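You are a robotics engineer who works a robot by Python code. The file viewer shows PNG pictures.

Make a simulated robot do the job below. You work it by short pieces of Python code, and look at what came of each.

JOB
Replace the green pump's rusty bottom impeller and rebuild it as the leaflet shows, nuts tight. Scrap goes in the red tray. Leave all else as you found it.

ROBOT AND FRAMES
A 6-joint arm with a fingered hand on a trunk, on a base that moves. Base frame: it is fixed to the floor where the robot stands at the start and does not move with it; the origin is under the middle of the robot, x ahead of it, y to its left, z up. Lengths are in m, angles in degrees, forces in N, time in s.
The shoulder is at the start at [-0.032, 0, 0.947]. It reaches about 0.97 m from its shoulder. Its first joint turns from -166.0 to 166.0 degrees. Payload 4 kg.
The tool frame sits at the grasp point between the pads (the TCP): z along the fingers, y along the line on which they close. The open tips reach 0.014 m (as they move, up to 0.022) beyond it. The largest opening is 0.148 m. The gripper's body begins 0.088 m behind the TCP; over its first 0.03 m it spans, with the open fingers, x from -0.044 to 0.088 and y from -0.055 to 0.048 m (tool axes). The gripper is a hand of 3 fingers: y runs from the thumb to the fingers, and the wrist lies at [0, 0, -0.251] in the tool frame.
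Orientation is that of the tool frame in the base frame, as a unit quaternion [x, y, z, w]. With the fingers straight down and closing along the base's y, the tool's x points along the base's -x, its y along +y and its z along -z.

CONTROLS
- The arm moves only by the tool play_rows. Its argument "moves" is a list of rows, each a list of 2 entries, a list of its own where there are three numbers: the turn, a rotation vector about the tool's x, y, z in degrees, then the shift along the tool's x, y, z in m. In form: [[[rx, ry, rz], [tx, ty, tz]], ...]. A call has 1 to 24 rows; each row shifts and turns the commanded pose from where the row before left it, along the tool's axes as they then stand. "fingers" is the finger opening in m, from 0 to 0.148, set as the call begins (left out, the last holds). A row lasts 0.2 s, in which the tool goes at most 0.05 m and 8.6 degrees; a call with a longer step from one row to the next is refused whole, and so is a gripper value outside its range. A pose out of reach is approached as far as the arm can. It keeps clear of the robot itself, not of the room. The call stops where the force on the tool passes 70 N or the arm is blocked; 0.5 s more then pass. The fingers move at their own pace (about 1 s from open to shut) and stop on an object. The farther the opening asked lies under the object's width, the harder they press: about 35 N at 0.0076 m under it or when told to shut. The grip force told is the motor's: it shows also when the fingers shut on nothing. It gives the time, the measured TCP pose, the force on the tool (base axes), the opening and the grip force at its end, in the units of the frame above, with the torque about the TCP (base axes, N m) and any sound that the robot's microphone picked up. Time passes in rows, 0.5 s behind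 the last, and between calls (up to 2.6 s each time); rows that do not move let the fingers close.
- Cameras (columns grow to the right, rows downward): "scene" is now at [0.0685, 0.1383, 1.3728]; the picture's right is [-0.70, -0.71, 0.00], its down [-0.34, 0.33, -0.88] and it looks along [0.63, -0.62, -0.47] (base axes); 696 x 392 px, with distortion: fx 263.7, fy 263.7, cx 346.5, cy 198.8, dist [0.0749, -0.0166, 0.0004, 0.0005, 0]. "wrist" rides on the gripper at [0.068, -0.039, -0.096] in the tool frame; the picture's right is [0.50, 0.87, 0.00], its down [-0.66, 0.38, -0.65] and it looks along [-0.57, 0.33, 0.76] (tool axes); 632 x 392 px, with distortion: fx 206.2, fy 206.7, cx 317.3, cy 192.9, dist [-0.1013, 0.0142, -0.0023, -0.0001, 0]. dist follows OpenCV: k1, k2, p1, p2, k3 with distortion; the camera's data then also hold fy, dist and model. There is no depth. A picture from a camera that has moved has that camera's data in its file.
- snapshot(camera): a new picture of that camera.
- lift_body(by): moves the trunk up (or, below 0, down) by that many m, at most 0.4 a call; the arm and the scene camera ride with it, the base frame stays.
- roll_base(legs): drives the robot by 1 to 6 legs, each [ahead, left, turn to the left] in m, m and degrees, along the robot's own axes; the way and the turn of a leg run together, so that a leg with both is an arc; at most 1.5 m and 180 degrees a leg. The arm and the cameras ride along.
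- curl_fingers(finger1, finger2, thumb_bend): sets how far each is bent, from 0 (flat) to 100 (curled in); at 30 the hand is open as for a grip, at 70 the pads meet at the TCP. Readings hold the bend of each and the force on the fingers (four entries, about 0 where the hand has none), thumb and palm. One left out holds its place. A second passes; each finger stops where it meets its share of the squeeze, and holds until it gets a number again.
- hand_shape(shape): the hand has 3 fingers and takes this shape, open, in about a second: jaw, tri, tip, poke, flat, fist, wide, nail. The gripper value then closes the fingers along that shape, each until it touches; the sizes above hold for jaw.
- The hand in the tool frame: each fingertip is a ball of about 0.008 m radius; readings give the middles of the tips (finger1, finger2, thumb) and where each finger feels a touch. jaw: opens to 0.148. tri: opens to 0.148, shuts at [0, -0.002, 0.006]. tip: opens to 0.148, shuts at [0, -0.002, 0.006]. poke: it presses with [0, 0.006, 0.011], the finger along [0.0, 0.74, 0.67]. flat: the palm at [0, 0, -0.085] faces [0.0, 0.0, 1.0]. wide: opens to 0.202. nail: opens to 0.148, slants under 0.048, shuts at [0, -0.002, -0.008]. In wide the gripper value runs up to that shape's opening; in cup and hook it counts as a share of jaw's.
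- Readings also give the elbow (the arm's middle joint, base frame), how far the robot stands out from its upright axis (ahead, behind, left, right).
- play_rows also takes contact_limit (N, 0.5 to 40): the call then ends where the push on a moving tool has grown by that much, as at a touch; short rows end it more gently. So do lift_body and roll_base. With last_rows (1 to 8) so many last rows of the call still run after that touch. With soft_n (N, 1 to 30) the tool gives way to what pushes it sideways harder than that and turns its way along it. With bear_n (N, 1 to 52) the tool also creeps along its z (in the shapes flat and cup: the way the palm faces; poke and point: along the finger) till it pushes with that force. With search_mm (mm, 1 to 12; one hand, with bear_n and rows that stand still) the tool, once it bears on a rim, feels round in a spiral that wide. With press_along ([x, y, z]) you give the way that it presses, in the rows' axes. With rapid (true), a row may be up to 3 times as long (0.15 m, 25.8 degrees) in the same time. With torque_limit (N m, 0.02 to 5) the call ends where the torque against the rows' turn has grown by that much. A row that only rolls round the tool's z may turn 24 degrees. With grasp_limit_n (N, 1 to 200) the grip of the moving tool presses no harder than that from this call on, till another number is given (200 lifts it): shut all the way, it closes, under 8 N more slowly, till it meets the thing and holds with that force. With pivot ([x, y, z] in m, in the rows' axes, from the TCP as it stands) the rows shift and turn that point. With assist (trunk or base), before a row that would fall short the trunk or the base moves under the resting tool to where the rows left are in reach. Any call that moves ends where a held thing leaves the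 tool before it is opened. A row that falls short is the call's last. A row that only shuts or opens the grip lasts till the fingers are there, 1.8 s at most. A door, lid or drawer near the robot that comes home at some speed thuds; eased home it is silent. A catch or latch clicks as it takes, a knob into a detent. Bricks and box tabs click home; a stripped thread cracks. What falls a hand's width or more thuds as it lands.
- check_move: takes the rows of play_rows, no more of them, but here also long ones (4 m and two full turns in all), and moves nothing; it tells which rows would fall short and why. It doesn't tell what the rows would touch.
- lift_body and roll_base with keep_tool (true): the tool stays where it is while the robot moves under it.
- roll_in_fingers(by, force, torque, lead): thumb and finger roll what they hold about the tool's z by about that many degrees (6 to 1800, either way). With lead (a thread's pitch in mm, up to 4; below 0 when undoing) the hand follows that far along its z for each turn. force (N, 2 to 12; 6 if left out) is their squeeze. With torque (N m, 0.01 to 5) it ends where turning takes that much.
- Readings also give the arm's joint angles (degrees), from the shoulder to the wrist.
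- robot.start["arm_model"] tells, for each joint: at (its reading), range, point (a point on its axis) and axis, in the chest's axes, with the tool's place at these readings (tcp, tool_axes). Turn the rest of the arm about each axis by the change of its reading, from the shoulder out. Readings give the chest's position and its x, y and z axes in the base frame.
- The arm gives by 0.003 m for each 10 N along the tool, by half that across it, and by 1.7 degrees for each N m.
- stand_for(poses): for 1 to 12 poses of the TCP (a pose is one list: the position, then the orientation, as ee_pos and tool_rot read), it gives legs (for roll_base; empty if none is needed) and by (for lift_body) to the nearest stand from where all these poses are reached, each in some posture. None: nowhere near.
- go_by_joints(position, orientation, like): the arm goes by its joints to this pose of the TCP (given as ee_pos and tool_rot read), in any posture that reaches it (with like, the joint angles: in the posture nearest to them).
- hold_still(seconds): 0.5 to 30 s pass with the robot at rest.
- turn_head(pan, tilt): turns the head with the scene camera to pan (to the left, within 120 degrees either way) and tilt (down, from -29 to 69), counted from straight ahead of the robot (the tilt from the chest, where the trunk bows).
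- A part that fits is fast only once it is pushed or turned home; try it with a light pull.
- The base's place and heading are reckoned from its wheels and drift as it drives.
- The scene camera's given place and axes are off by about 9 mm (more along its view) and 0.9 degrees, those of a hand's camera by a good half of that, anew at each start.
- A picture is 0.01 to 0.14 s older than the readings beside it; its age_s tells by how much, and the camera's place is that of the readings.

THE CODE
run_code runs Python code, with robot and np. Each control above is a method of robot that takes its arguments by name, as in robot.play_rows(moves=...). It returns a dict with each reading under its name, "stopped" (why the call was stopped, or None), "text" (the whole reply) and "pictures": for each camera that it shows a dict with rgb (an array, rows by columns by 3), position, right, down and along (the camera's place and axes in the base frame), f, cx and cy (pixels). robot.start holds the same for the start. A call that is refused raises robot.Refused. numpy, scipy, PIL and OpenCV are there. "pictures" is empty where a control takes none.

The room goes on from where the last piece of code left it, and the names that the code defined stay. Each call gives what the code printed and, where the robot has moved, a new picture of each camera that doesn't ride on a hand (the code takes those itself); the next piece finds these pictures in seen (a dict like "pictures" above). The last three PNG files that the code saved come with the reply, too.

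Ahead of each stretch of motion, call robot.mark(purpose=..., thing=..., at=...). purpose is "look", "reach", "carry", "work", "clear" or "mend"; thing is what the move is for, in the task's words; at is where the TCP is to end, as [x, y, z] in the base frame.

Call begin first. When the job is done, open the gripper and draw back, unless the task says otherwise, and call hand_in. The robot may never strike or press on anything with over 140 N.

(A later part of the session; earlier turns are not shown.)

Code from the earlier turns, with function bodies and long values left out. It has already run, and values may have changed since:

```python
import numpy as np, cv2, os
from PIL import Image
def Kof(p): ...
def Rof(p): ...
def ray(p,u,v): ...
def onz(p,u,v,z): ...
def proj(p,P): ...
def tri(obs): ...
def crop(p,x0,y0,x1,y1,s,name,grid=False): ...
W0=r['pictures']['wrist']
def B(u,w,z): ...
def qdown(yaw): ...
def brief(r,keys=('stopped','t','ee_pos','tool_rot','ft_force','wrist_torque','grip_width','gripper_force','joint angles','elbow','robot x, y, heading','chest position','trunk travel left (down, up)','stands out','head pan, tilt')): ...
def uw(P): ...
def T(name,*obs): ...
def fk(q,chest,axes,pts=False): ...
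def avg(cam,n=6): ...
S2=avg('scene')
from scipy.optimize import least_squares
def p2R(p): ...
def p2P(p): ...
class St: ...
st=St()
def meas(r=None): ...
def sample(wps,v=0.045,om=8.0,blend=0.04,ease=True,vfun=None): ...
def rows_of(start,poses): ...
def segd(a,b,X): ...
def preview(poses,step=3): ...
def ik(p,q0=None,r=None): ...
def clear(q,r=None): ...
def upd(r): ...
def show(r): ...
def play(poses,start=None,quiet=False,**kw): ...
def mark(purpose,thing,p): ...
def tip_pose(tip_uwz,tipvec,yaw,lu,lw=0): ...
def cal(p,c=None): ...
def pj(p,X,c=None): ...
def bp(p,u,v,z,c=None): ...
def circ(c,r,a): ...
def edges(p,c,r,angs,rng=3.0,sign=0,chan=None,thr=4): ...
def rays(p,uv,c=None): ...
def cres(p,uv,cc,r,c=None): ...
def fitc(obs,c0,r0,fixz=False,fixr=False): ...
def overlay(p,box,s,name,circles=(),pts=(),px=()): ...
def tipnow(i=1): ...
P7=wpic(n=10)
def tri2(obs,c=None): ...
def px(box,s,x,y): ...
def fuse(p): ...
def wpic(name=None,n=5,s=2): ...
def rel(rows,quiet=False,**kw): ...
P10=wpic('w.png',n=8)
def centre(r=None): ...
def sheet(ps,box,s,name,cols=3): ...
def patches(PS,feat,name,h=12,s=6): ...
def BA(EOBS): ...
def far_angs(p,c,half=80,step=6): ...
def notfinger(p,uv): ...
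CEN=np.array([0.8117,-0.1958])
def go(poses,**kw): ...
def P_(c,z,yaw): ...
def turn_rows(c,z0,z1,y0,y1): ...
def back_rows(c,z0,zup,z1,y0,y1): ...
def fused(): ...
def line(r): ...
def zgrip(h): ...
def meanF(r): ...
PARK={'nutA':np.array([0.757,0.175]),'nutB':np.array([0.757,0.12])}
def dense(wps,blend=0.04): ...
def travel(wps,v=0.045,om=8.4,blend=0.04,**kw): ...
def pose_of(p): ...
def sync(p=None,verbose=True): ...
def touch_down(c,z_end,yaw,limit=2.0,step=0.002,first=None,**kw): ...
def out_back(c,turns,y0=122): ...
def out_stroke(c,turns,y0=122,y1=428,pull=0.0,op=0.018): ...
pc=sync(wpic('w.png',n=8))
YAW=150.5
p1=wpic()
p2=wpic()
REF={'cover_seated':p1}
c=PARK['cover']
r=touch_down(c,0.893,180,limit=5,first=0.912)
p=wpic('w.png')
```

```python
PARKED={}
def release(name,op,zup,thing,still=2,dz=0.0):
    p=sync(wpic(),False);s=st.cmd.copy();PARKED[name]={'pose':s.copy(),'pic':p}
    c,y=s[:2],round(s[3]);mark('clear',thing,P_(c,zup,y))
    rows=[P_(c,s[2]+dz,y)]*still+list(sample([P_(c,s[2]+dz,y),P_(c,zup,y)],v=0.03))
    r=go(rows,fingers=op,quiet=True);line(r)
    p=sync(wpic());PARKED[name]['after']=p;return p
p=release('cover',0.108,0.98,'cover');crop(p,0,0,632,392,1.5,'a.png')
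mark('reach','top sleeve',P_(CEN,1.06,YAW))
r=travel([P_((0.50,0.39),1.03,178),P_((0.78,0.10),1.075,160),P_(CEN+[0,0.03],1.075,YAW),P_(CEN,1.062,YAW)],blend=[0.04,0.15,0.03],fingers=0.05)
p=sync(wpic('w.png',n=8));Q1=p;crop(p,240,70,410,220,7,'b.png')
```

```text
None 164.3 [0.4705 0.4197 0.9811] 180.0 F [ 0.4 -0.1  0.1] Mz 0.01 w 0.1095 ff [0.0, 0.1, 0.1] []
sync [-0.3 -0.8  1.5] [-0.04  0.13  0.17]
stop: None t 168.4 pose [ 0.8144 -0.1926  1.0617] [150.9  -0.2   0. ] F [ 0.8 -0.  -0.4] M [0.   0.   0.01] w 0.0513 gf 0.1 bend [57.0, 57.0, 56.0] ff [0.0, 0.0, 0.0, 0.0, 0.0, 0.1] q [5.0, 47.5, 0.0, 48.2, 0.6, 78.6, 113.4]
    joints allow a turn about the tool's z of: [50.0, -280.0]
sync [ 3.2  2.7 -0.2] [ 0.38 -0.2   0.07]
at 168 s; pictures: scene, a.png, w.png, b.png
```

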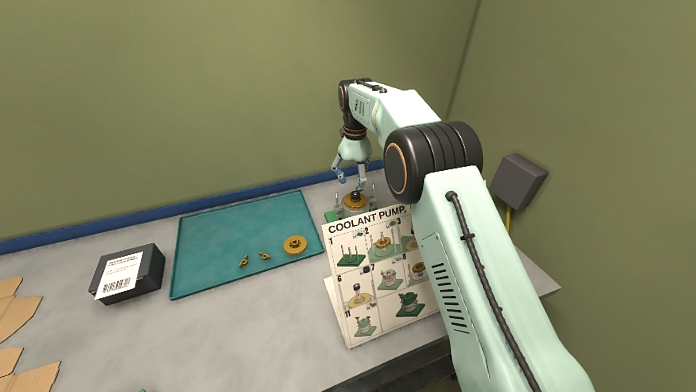

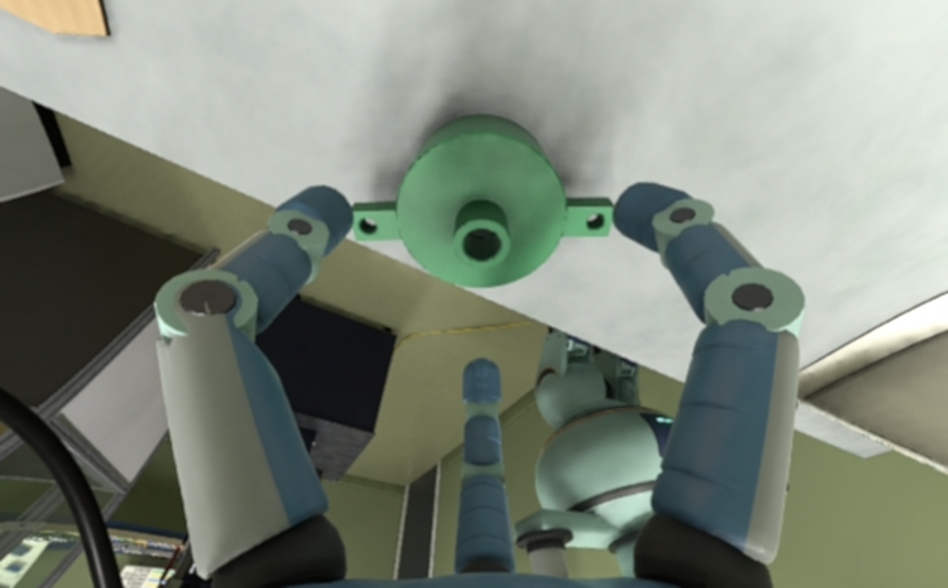

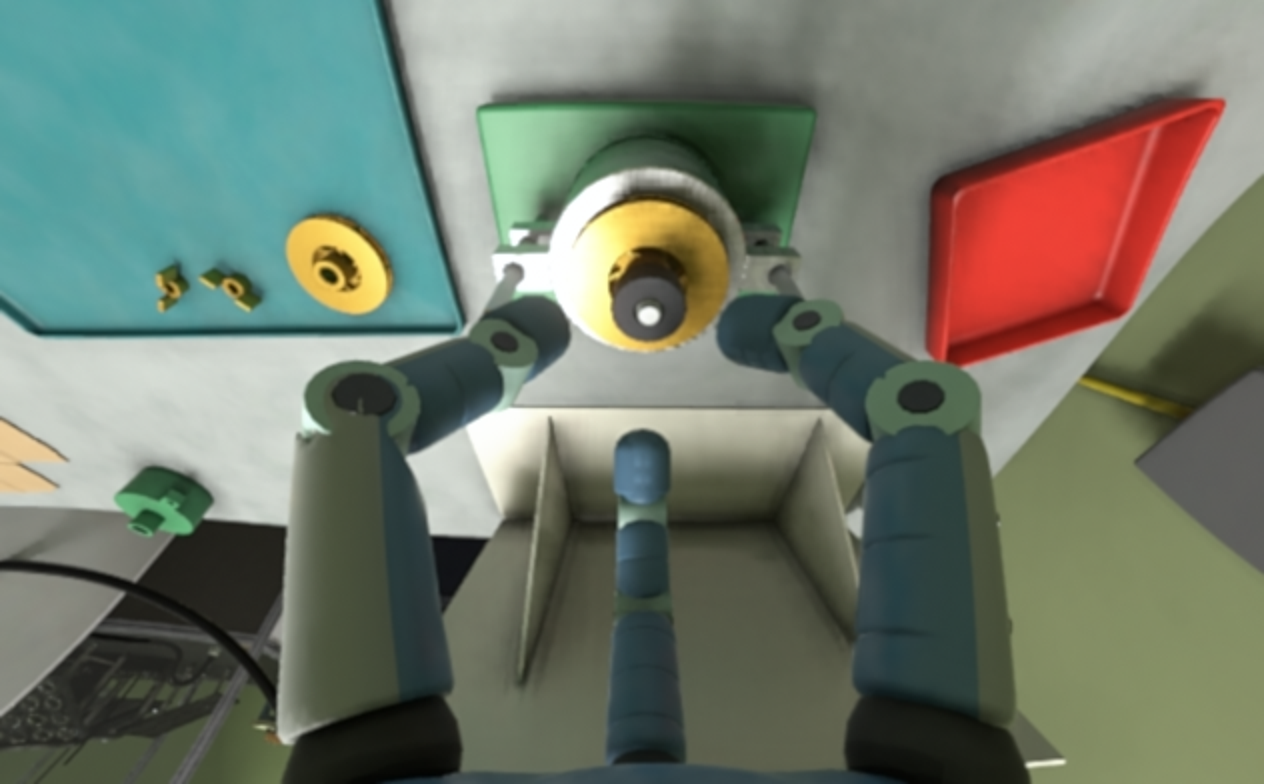

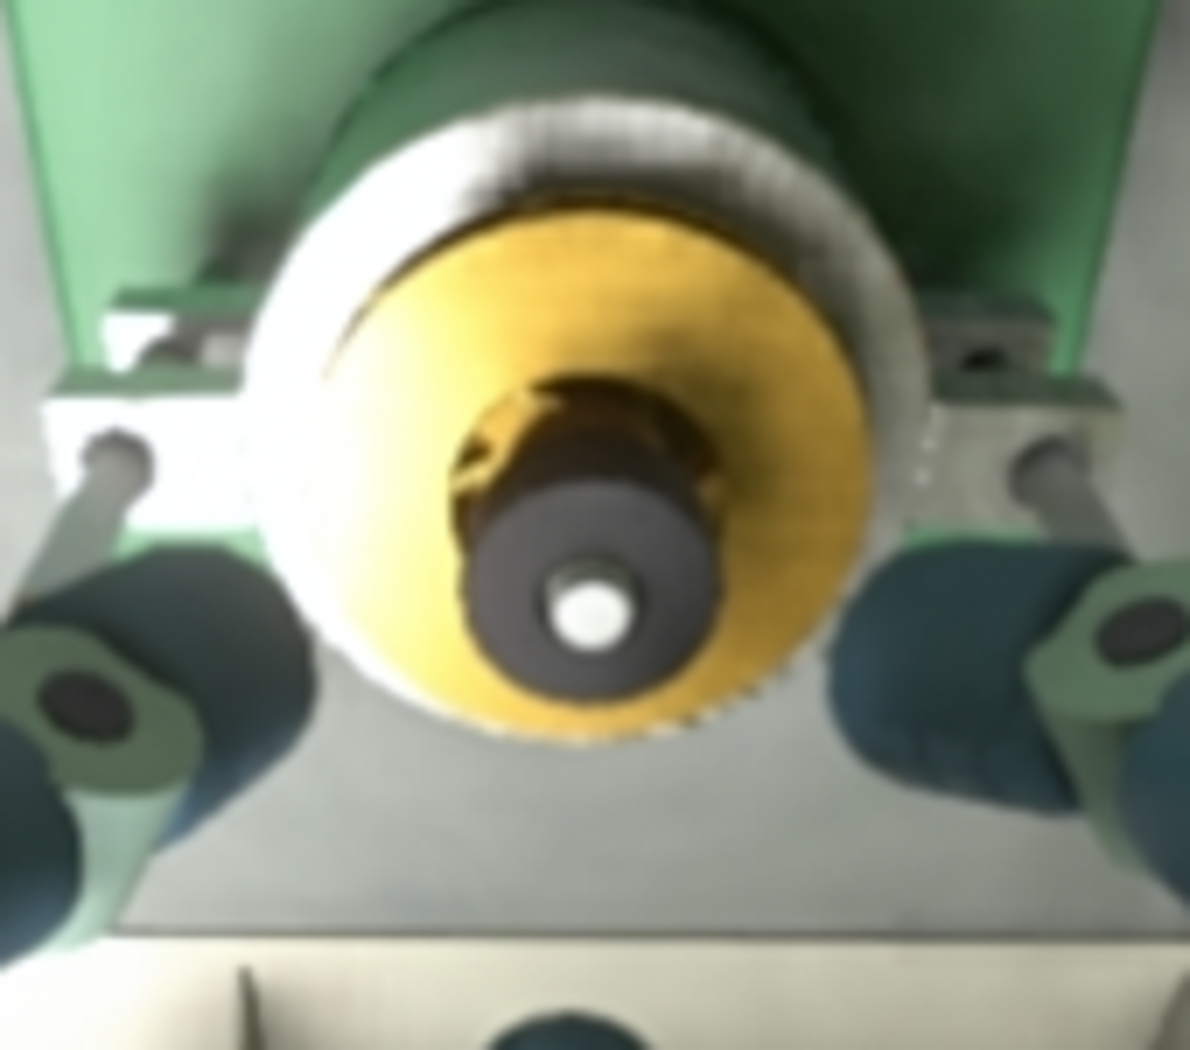

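```python
def axis_z(p,u,v,c=None):
    c=CEN if c is None else c
    o,d=rays(p,[[u,v]]);d=d[0];t=((c-o[:2])@d[:2])/(d[:2]@d[:2]);X=o+d*t;return X
def ring(p,z,r,angs=None,rng=3,c=None,chan=None,it=2):
    c=CEN if c is None else c;angs=np.arange(0,360,8) if angs is None else angs;w=c[1]
    for _ in range(it):
        e=edges(p,[c[0],w,z],r,angs,rng,chan=chan)
        s=least_squares(lambda x:cres(p,e,np.array([c[0],x[0],x[1]]),x[2])*1000,[w,z,r],loss='soft_l1',f_scale=.2,x_scale=1e-3);w,z,r=s.x;rng=1.6
    return np.array([c[0],w,z]),r,e,float(np.median(abs(s.fun)))
bq=(240,70)
print('shaft',axis_z(Q1,*px(bq,7,591,615)),'sleeve top',axis_z(Q1,*px(bq,7,591,591)))
X=axis_z(Q1,*px(bq,7,591,591))
a=ring(Q1,X[2],0.0145);b=ring(Q1,0.99,0.0354,np.r_[-50:51:6,130:231:6]);c_=ring(Q1,0.978,0.0453,np.r_[-60:61:6])
for t in(a,b,c_): print(t[0],t[1],t[3])
overlay(Q1,(240,70,410,220),7,'a.png',[(t[0],t[1]) for t in(a,b,c_)]+[([*CEN,a[0][2]-0.014],a[1])],px=[t[2] for t in(a,b,c_)])
S4=avg('scene');crop(S4,325,165,385,225,14,'b.png')
crop(PARKED['cover']['after'],250,60,400,200,1,'c.png');os.remove('c.png')
```

```text
shaft [ 0.8117 -0.1956  1.0134] sleeve top [ 0.8117 -0.1957  1.0081]
[ 0.8117 -0.1957  1.0101] 0.014574221568850203 0.08030494160191082
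[ 0.8117 -0.1945  0.988 ] 0.035990166240119664 0.42969313955586175
[ 0.8117 -0.1958  0.9778] 0.045563846032443435 0.09008126245978881
at 168 s; pictures: a.png, b.png
```

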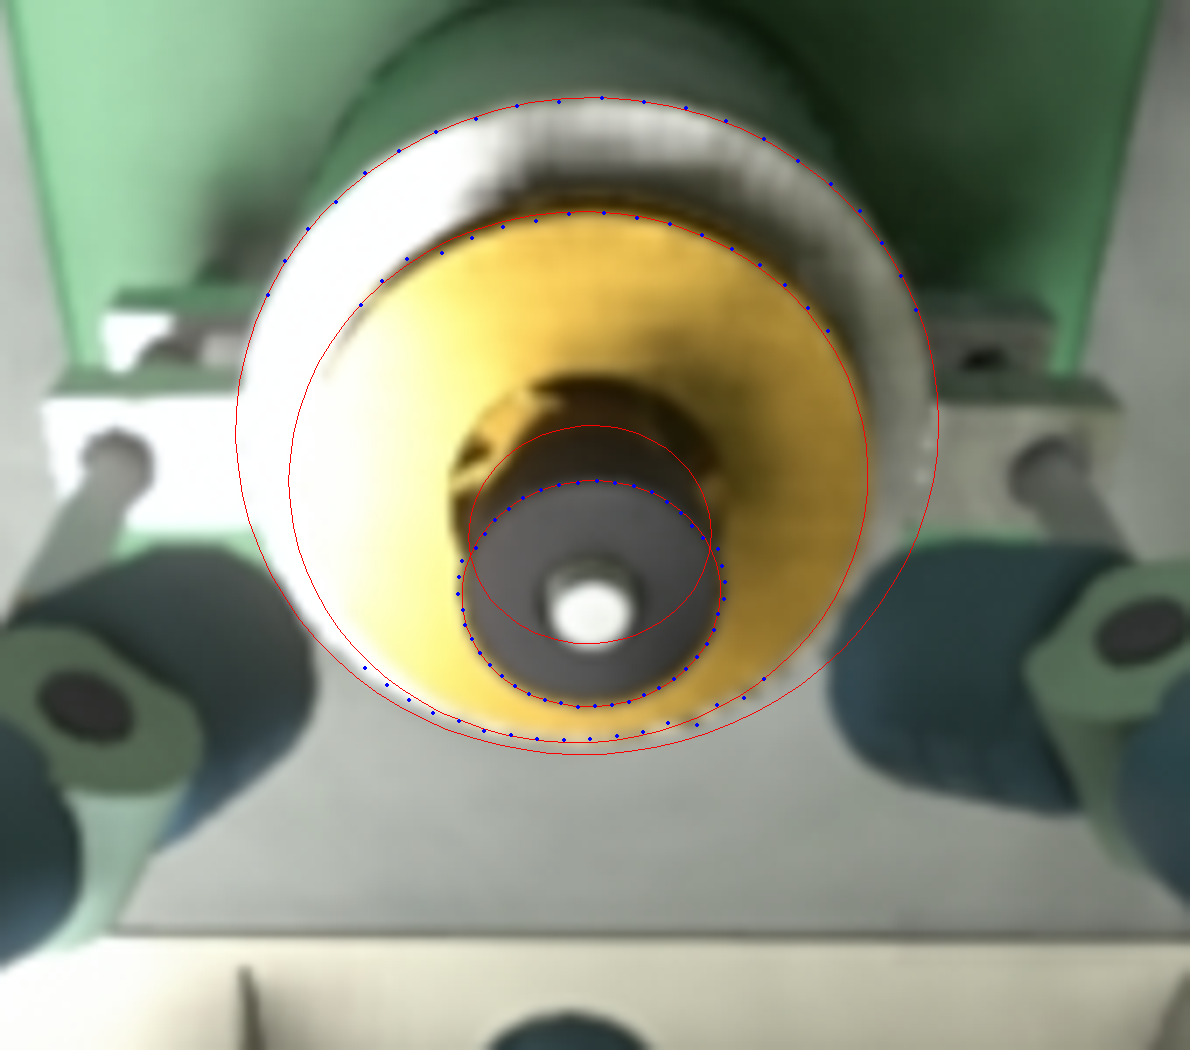

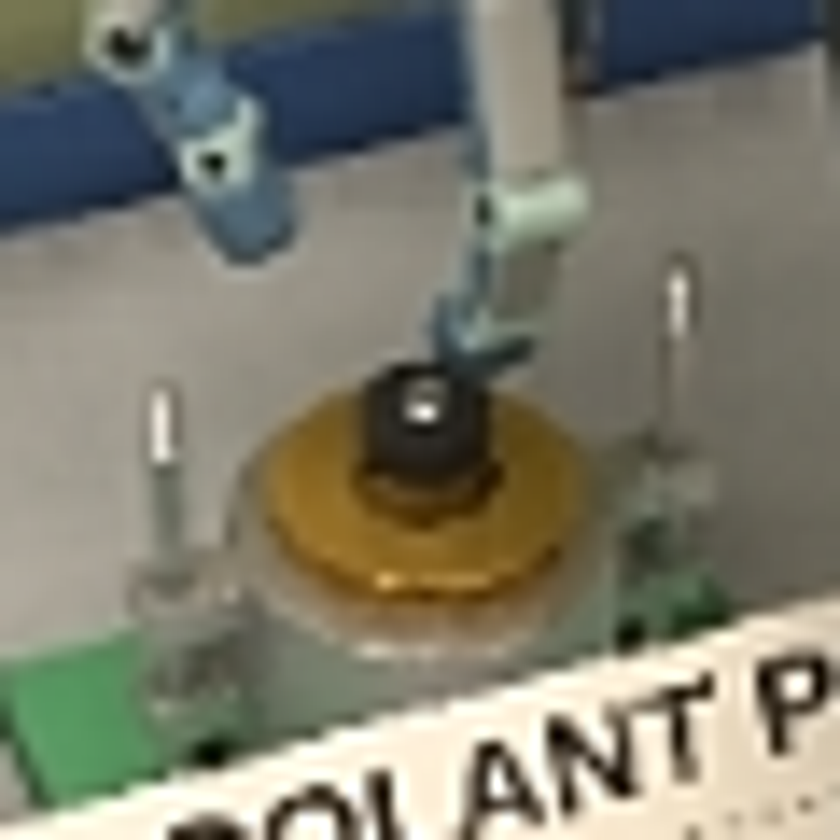

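```python
def grip(c,z,yaw,op,lim,n=6):
    r=go([P_(c,z,yaw)]*n,fingers=op,grasp_limit_n=lim);print('   tips',r['fingertips'],centre(),meanF(r));return r
mark('reach','top sleeve',P_(CEN,1.010,YAW))
r=travel([P_(CEN,1.04,YAW),P_(CEN,1.010,YAW)],v=0.02,blend=0.01,fingers=0.046)
p0=sync(wpic())
r=grip(CEN,1.010,YAW,0.018,15)
p1=wpic();print(pose_of(p1));REF['sl3_seated']=p1
mark('carry','top sleeve',P_(CEN,1.05,YAW))
r=go([P_(CEN,z,YAW) for z in np.arange(1.013,1.031,0.0035)],contact_limit=6)
p2=wpic();print(pose_of(p2));REF['sl3_up']=p2
sheet([p0,p1,p2],(255,120,395,250),3.8,'a.png')
```

```text
stop: None t 169.5 pose [ 0.8101 -0.1966  1.0054] [150.5   0.2  -0.1] F [-0.2  0.3  0.6] M [-0.02 -0.02  0.01] w 0.045 gf 0.2 bend [58.0, 58.0, 58.0] ff [0.1, 0.0, 0.0, 0.1, 0.0, 0.1] q [5.2, 48.5, 0.0, 55.3, 0.4, 70.1, 113.6]
    joints allow a turn about the tool's z of: [50.0, -280.0]
sync [-0.7 -0.7 -3.4] [-0.08  0.21 -0.16]
stop: None t 171.5 pose [ 0.8135 -0.1972  1.0107] [150.5  -0.3   0. ] F [ 2.5 -0.7  0.7] M [-0.01 -0.07  0.  ] w 0.0297 gf 10.3 bend [65.0, 63.0, 62.0] ff [7.4, 8.3, 0.0, 0.0, 8.9, 0.1] q [5.3, 48.9, 0.0, 54.0, 0.6, 71.5, 113.5]
    mean force: [0.42, -0.13, 0.09] | touch: [[0.012, 0.0061, 0.0039], [-0.0127, 0.0073, 0.0054], [-0.0013, -0.0155, 0.0051]] | joints allow a turn about the tool's z of: [50.0, -280.0]
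   tips [[0.0173, 0.0092, 0.0043], [-0.0185, 0.0111, 0.0054], [-0.0001, -0.0213, 0.0049]] (array([-0.0012, -0.0005]), 0.020847540177681895) [0.4385 0.0313 0.09  ]
[  0.8128  -0.1971   1.0107 150.3861  -0.3036   0.0598]
stop: stopped in row 3: the force on the tool changed by as much as was asked; the commanded pose now lies on the row's line, as far along as the tool got t 172.6 pose [ 0.8136 -0.1973  1.0111] [150.5  -0.3   0. ] F [ 1.2 -1.5  0.7] M [0.   0.   0.03] w 0.0293 gf 13.6 bend [65.0, 63.0, 62.0] ff [8.7, 11.0, 0.0, 0.1, 10.5, 0.0] q [5.2, 48.8, 0.0, 54.0, 0.5, 71.5, 113.5]
    touch: [[0.0116, 0.0065, 0.0036], [-0.0142, 0.0067, 0.0054], [-0.0009, -0.0152, 0.0049]] | joints allow a turn about the tool's z of: [50.0, -280.0] | stopped in row 3: the force on the tool changed by as much as was asked; the commanded pose now lies on the row's line, as far along as the tool got
[  0.813   -0.197    1.0113 150.4349  -0.2681   0.0203]
at 173 s; pictures: scene, a.png
```

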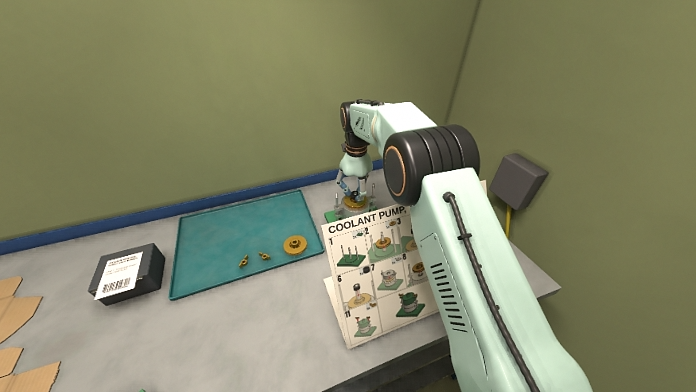

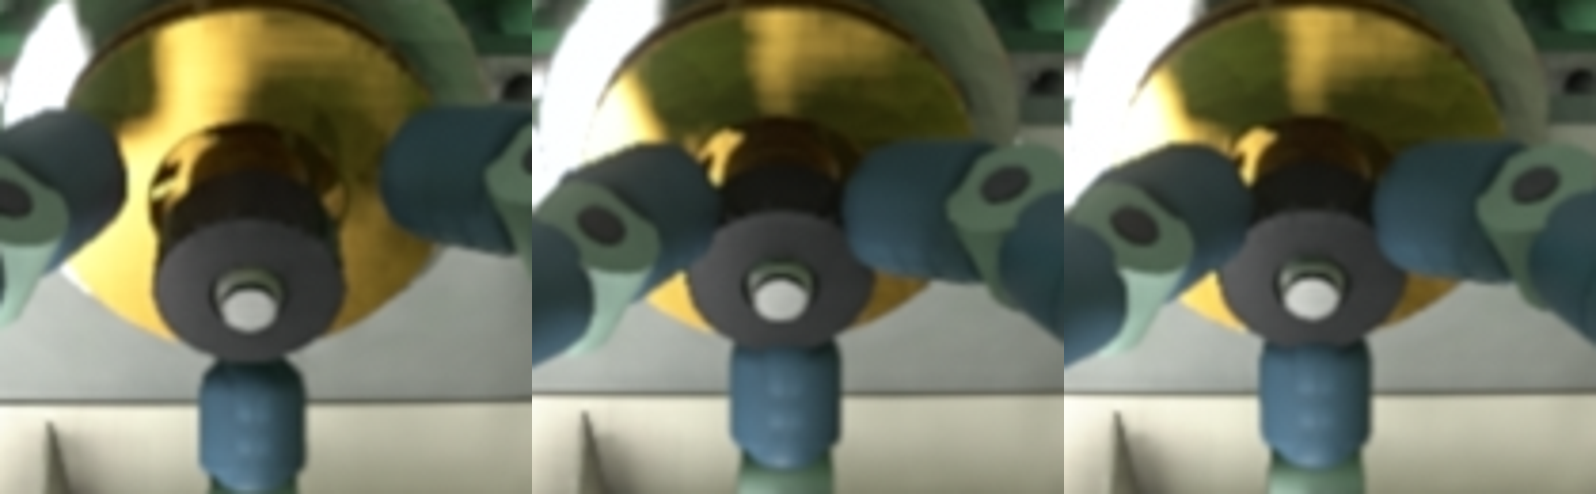

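```python
def tool_ray(p,u,v):
    o,d=rays(p,[[u,v]]);return p['Rt'].T@(o-p['P']),p['Rt'].T@d[0]
def on_finger(p,u,v,az,off):
    o,d=tool_ray(p,u,v);a=np.radians(az);e=np.array([np.cos(a),np.sin(a),0]);n=np.array([-e[1],e[0],0])
    t=(off-o@n)/(d@n);X=o+d*t;return round(float(X@e),4),round(float(X[2]),4)
for nm,p,dip1,pip1,dip3,pip3 in (('0.051',Q1,(807,319),(920,396),(504,342),(363,394)),('0.013',P10,(737,344),(840,409),(569,365),(448,405)),('0.083',REF['cover_up'],(868,297),(973,394),(449,322),(305,394)),('0.112',pc,(917,286),(1006,397),(393,299),(275,398))):
    print(nm,p['r']['fingertips'][0],[on_finger(p,u/2-.25,v/2-.25,30,-0.010) for u,v in(dip1,pip1)],[on_finger(p,u/2-.25,v/2-.25,-90,0.010) for u,v in(dip3,pip3)])
crop(p2,0,0,632,392,2,'w.png')
# rectified leaflet from the pictures so far
def rect(p,corners,name=None,W=1400,H=1040):
    gx,gy=np.meshgrid(np.linspace(0,1,W),np.linspace(0,1,H))
    x=cv2.undistortPoints(np.array(corners,float).reshape(-1,1,2),Kof(p),np.array(p['dist']))[:,0]
    Hm=cv2.getPerspectiveTransform(np.float32([[0,0],[1,0],[1,1],[0,1]]),np.float32(x))
    q=np.c_[gx.ravel(),gy.ravel(),np.ones(gx.size)]@Hm.T;q/=q[:,2:]
    uv=cv2.projectPoints(q,np.zeros(3),np.zeros(3),Kof(p),np.array(p['dist']))[0][:,0].reshape(H,W,2).astype(np.float32)
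    im=cv2.remap(p['rgb'],uv[...,0],uv[...,1],cv2.INTER_CUBIC)
    if name: Image.fromarray(im).save(name)
    return im
rect(S2,[(414.3,195.7),(554.8,158.5),(556.6,262.2),(431.2,309.6)],'a.png')
im=crop(W0,0,195,140,392,6,'b.png').rotate(215,expand=True,resample=Image.BICUBIC);im.save('b.png')
```

```text
0.051 [0.0277, 0.0156, 0.0072] [(0.0475, -0.0117), (0.0569, -0.0429)] [(0.0418, -0.0173), (0.059, -0.0441)]
0.013 [0.0115, 0.0073, 0.0064] [(0.0309, -0.0099), (0.0446, -0.0395)] [(0.0265, -0.0155), (0.0465, -0.0398)]
0.083 [0.0428, 0.0239, 0.0064] [(0.0608, -0.0132), (0.0636, -0.0463)] [(0.0537, -0.0185), (0.0659, -0.0481)]
0.112 [0.0556, 0.0338, 0.0054] [(0.0698, -0.0163), (0.0671, -0.0489)] [(0.0653, -0.0189), (0.0688, -0.0506)]
at 173 s; pictures: w.png, a.png, b.png
```

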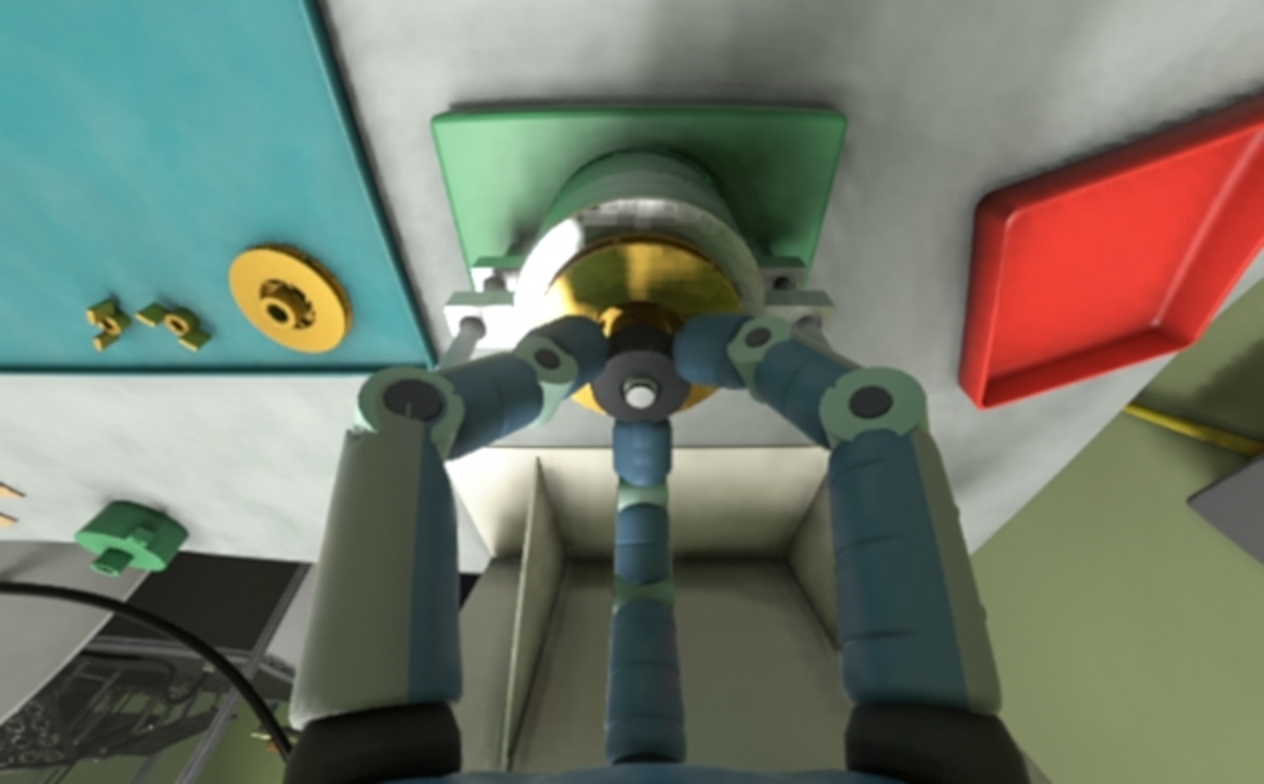

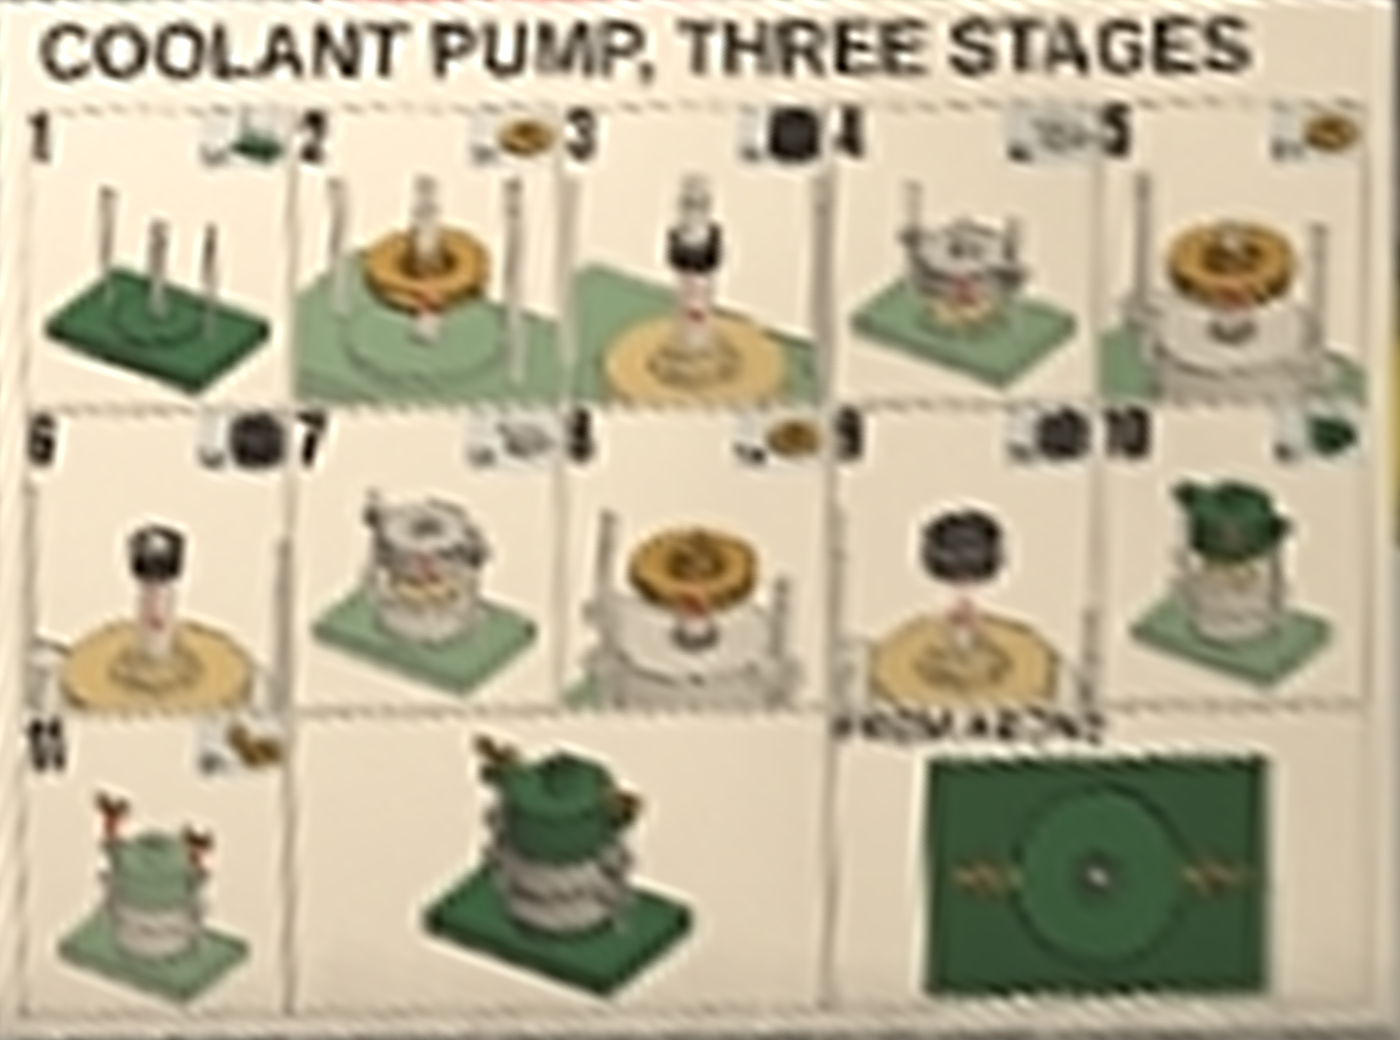

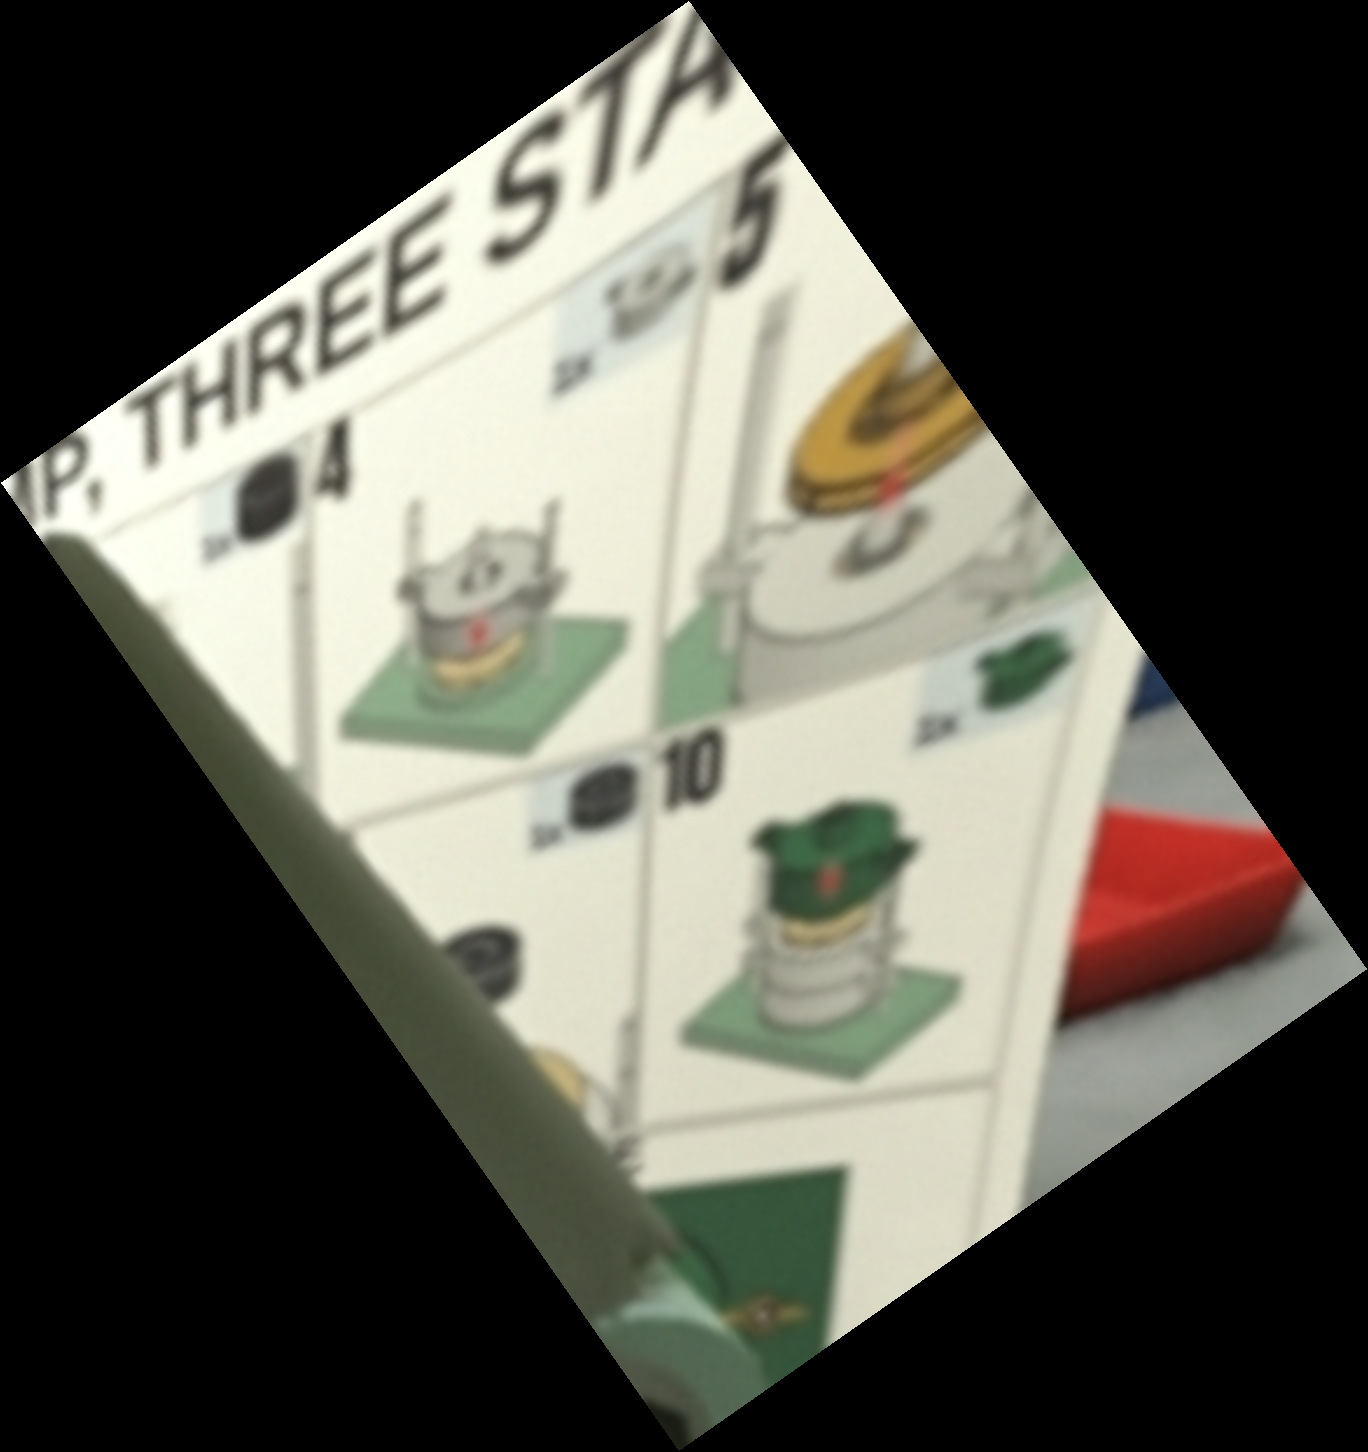

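```python
sync(p2)
mark('work','shaft nut',P_(CEN,1.011,432))
r=go([P_(CEN,1.011,YAW)]*2+[P_(CEN,1.011,y) for y in (153,157,162,168,176)],fingers=0.016,grasp_limit_n=25,torque_limit=0.8);print(centre())
p3=wpic()
sheet([p2,p3],(255,120,395,250),5,'a.png')
```

```text
sync [  1.3  -1.2 -19.2] [-0.07 -0.27  0.02]
stop: None t 174.3 pose [ 0.8115 -0.1953  1.0114] [175.8   0.1  -0.1] F [ 3.5 -1.8 -1.5] M [ 0.03 -0.06 -0.02] w 0.0283 gf 24.6 bend [65.0, 64.0, 63.0] ff [21.6, 20.0, 0.0, 0.1, 20.7, 0.0] q [5.1, 48.4, 0.0, 54.8, 0.4, 70.9, 88.3]
    touch: [[0.0109, 0.0094, 0.0039], [-0.0151, 0.0059, 0.0035], [0.0006, -0.0137, 0.0053]] | joints allow a turn about the tool's z of: [80.0, -260.0]
(array([-0.0012,  0.0004]), 0.01967685411874314)
at 174 s; pictures: scene, a.png
```

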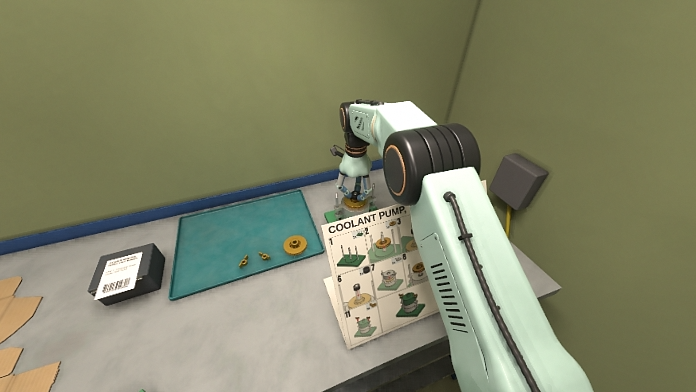

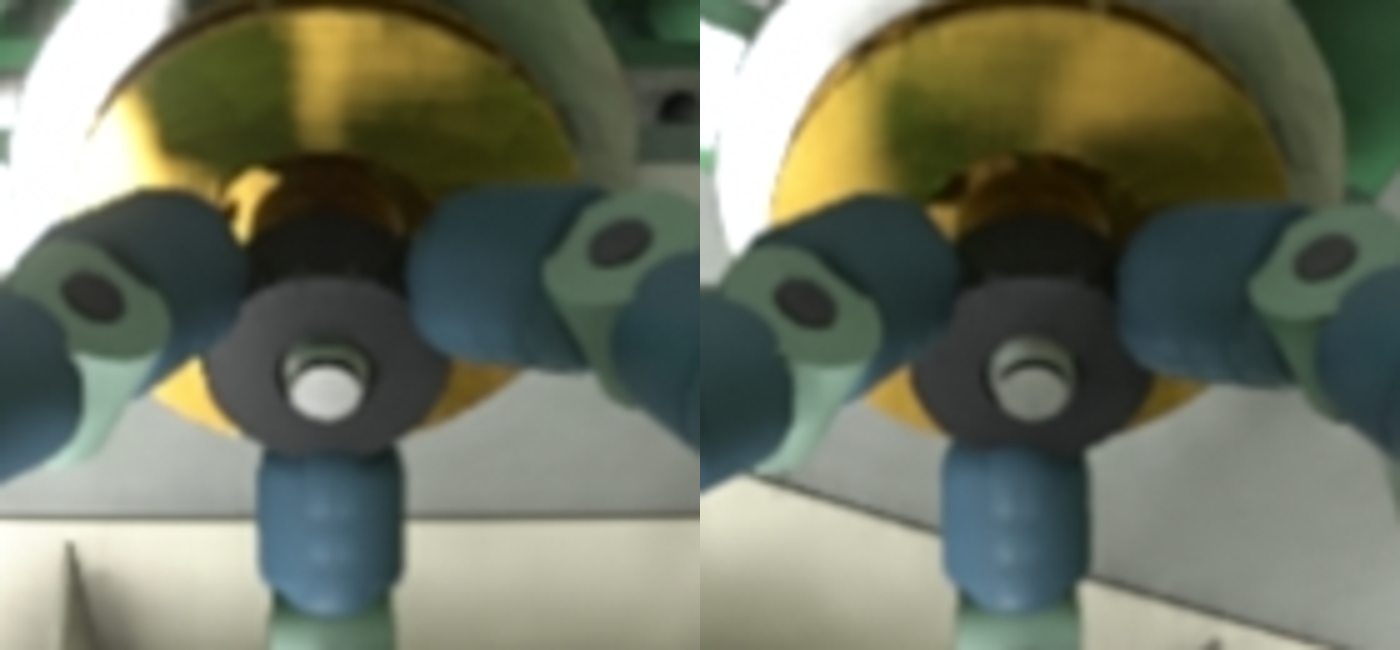

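```python
r=go(turn_rows(CEN,1.011,1.012,176,430),fingers=0.021,grasp_limit_n=12,torque_limit=0.5);print(centre())
turnsC=280/360
def back_flat(c,z,y0,y1,op):
    r=go([P_(c,z,y0)]+turn_rows(c,z,z,y0,y1),fingers=op,quiet=True);line(r);return sync(wpic(n=6))
p4=back_flat(CEN,1.012,430,98,0.037)
def nutheight(p):
    # shaft tip and nut top, both on the axis
    t=ring(p,1.0135,0.0046,np.arange(0,360,20),2);return t
sheet([p0,p4],(275,140,370,235),7,'a.png')
```

```text
stop: None t 178.1 pose [ 0.81   -0.1962  1.0129] [430.2   0.1  -0.2] F [ 1.6 -1.7  0.1] M [-0.02  0.02 -0.02] w 0.0281 gf 11.9 bend [64.0, 64.0, 62.0] ff [8.7, 7.3, 0.0, 0.1, 11.0, 0.0] q [5.0, 48.0, 0.0, 55.4, 0.3, 70.6, -165.9]
    touch: [[0.0127, 0.0064, 0.0049], [-0.0127, 0.0062, 0.0045], [0.0014, -0.0165, 0.0051]] | joints allow a turn about the tool's z of: [330.0, 0.0]
(array([ 0.    , -0.0004]), 0.01982750986263868)
None 182.5 [ 0.8113 -0.1955  1.0141] 98.0 F [-0.9 -0.2  0.5] Mz 0.01 w 0.0377 ff [0.0, 0.1, 0.0] []
sync [-0.7  0.8  2. ] [-0.04  0.2   0.14]
at 182 s; pictures: scene, a.png
```

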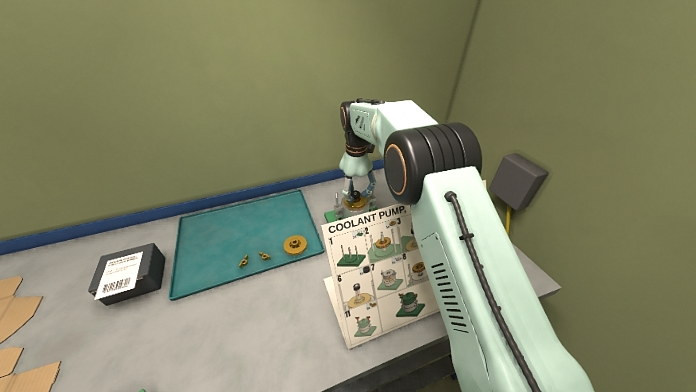

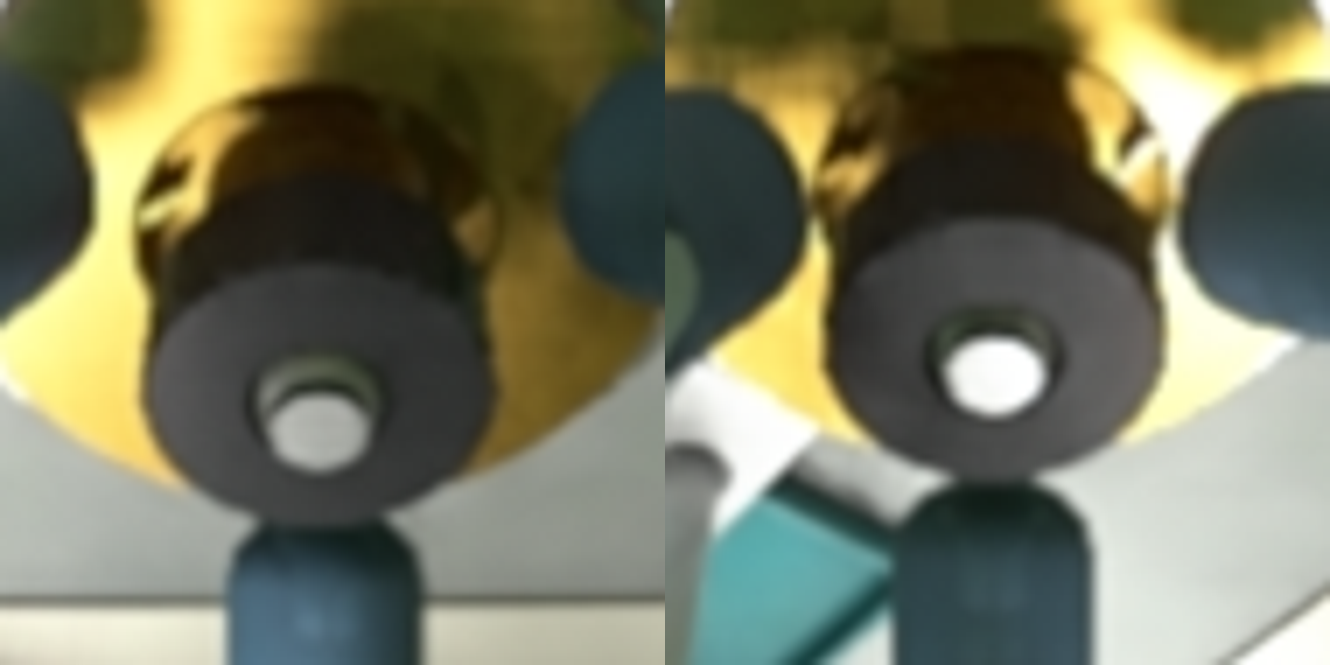

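```python
LEAD=0.00125
def nut_stroke(turns,pull=0.0):
    z0=1.0105+turns*LEAD;z1=z0+333/360*LEAD
    rows=[P_(CEN,z0,98)]*2+turn_rows(CEN,z0,z1,98,431)
    if pull: rows+=[P_(CEN,z1+pull/2,431)]+[P_(CEN,z1+pull,431)]*3
    r=go(rows,fingers=0.021,quiet=True);line(r)
    if pull: print('   pull',meanF(r))
    return r
NP=[]
for k in range(3):
    r=nut_stroke(turnsC,0.003 if k>=2 else 0);turnsC+=333/360;print(turnsC)
    if k>=2: break
    NP.append(back_flat(CEN,1.0105+turnsC*LEAD,431,98,0.037))
NP.append(wpic());sheet(NP,(275,140,370,235),5.5,'a.png')
```

```text
None 186.3 [ 0.8116 -0.1965  1.0119] 431.3 F [-1.6  0.5  0.4] Mz 0.0 w 0.0252 ff [8.9, 9.4, 10.7] []
1.702777777777778
None 190.8 [ 0.812  -0.1946  1.0133] 97.7 F [0.3 0.  0.8] Mz 0.01 w 0.0353 ff [0.0, 0.0, 0.1] []
sync [-0.1  1.1  0.7] [-0.2  -0.17 -0.25]
None 195.0 [ 0.8118 -0.1971  1.0127] 431.2 F [0.9 2.3 2.2] Mz -0.03 w 0.027 ff [6.7, 8.6, 7.5] []
2.627777777777778
None 199.4 [ 0.8111 -0.1974  1.0135] 98.4 F [-0.6 -0.2  0.7] Mz 0.01 w 0.0379 ff [0.0, 0.0, 0.1] []
sync [-0.8 -1.4 -0.5] [ 0.27 -0.01  0.13]
None 203.7 [ 0.8131 -0.1956  1.014 ] 430.9 F [-1.3  0.3 -5.3] Mz 0.04 w 0.0278 ff [9.7, 8.8, 8.3] []
   pull [-1.2704 -0.4304 -4.75  ]
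3.552777777777778
at 204 s; pictures: scene, a.png
```

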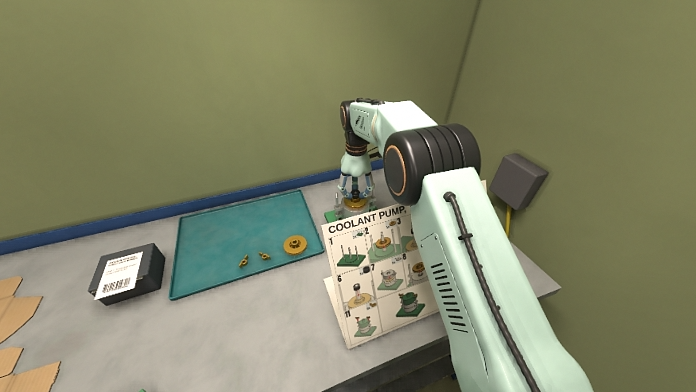

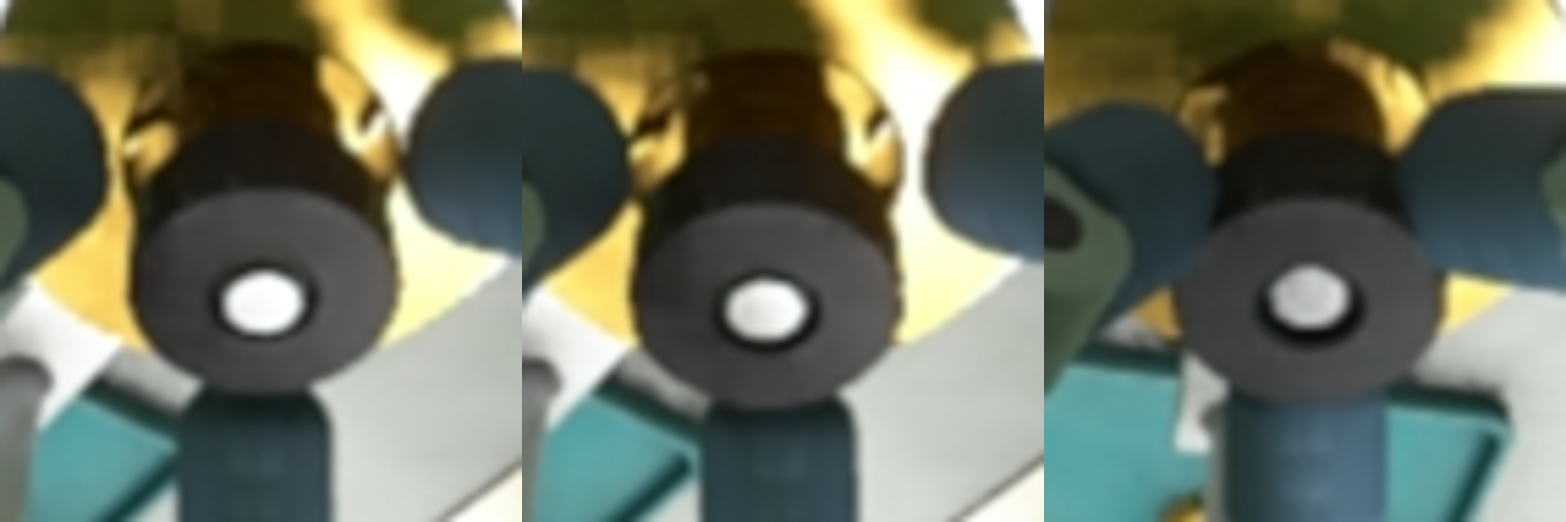

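```python
p=back_flat(CEN,1.0105+turnsC*LEAD,431,98,0.037)
z0=1.0105+turnsC*LEAD;z1=z0+0.0007
r=go([P_(CEN,z0,98)]*2+turn_rows(CEN,z0,z1,98,298)+[P_(CEN,z1+0.002,298)]+[P_(CEN,z1+0.0035,298)]*3,fingers=0.021,quiet=True);line(r);print(meanF(r));turnsC+=200/360
p2=wpic();sheet([p,p2],(275,140,370,235),6,'a.png')
```

```text
None 207.3 [ 0.8137 -0.1962  1.0145] 97.8 F [ 0.1  0.1 -0.1] Mz 0.01 w 0.037 ff [0.1, 0.1, 0.0] []
sync [ 1.4  0.  -0.6] [-0.25  0.02  0.14]
None 210.4 [ 0.8114 -0.1957  1.0194] 298.3 F [ 0.8 -0.3 -0.7] Mz 0.02 w 0.0262 ff [9.8, 9.6, 10.8] []
[ 0.1393 -1.0189 -0.87  ]
at 210 s; pictures: scene, a.png
```

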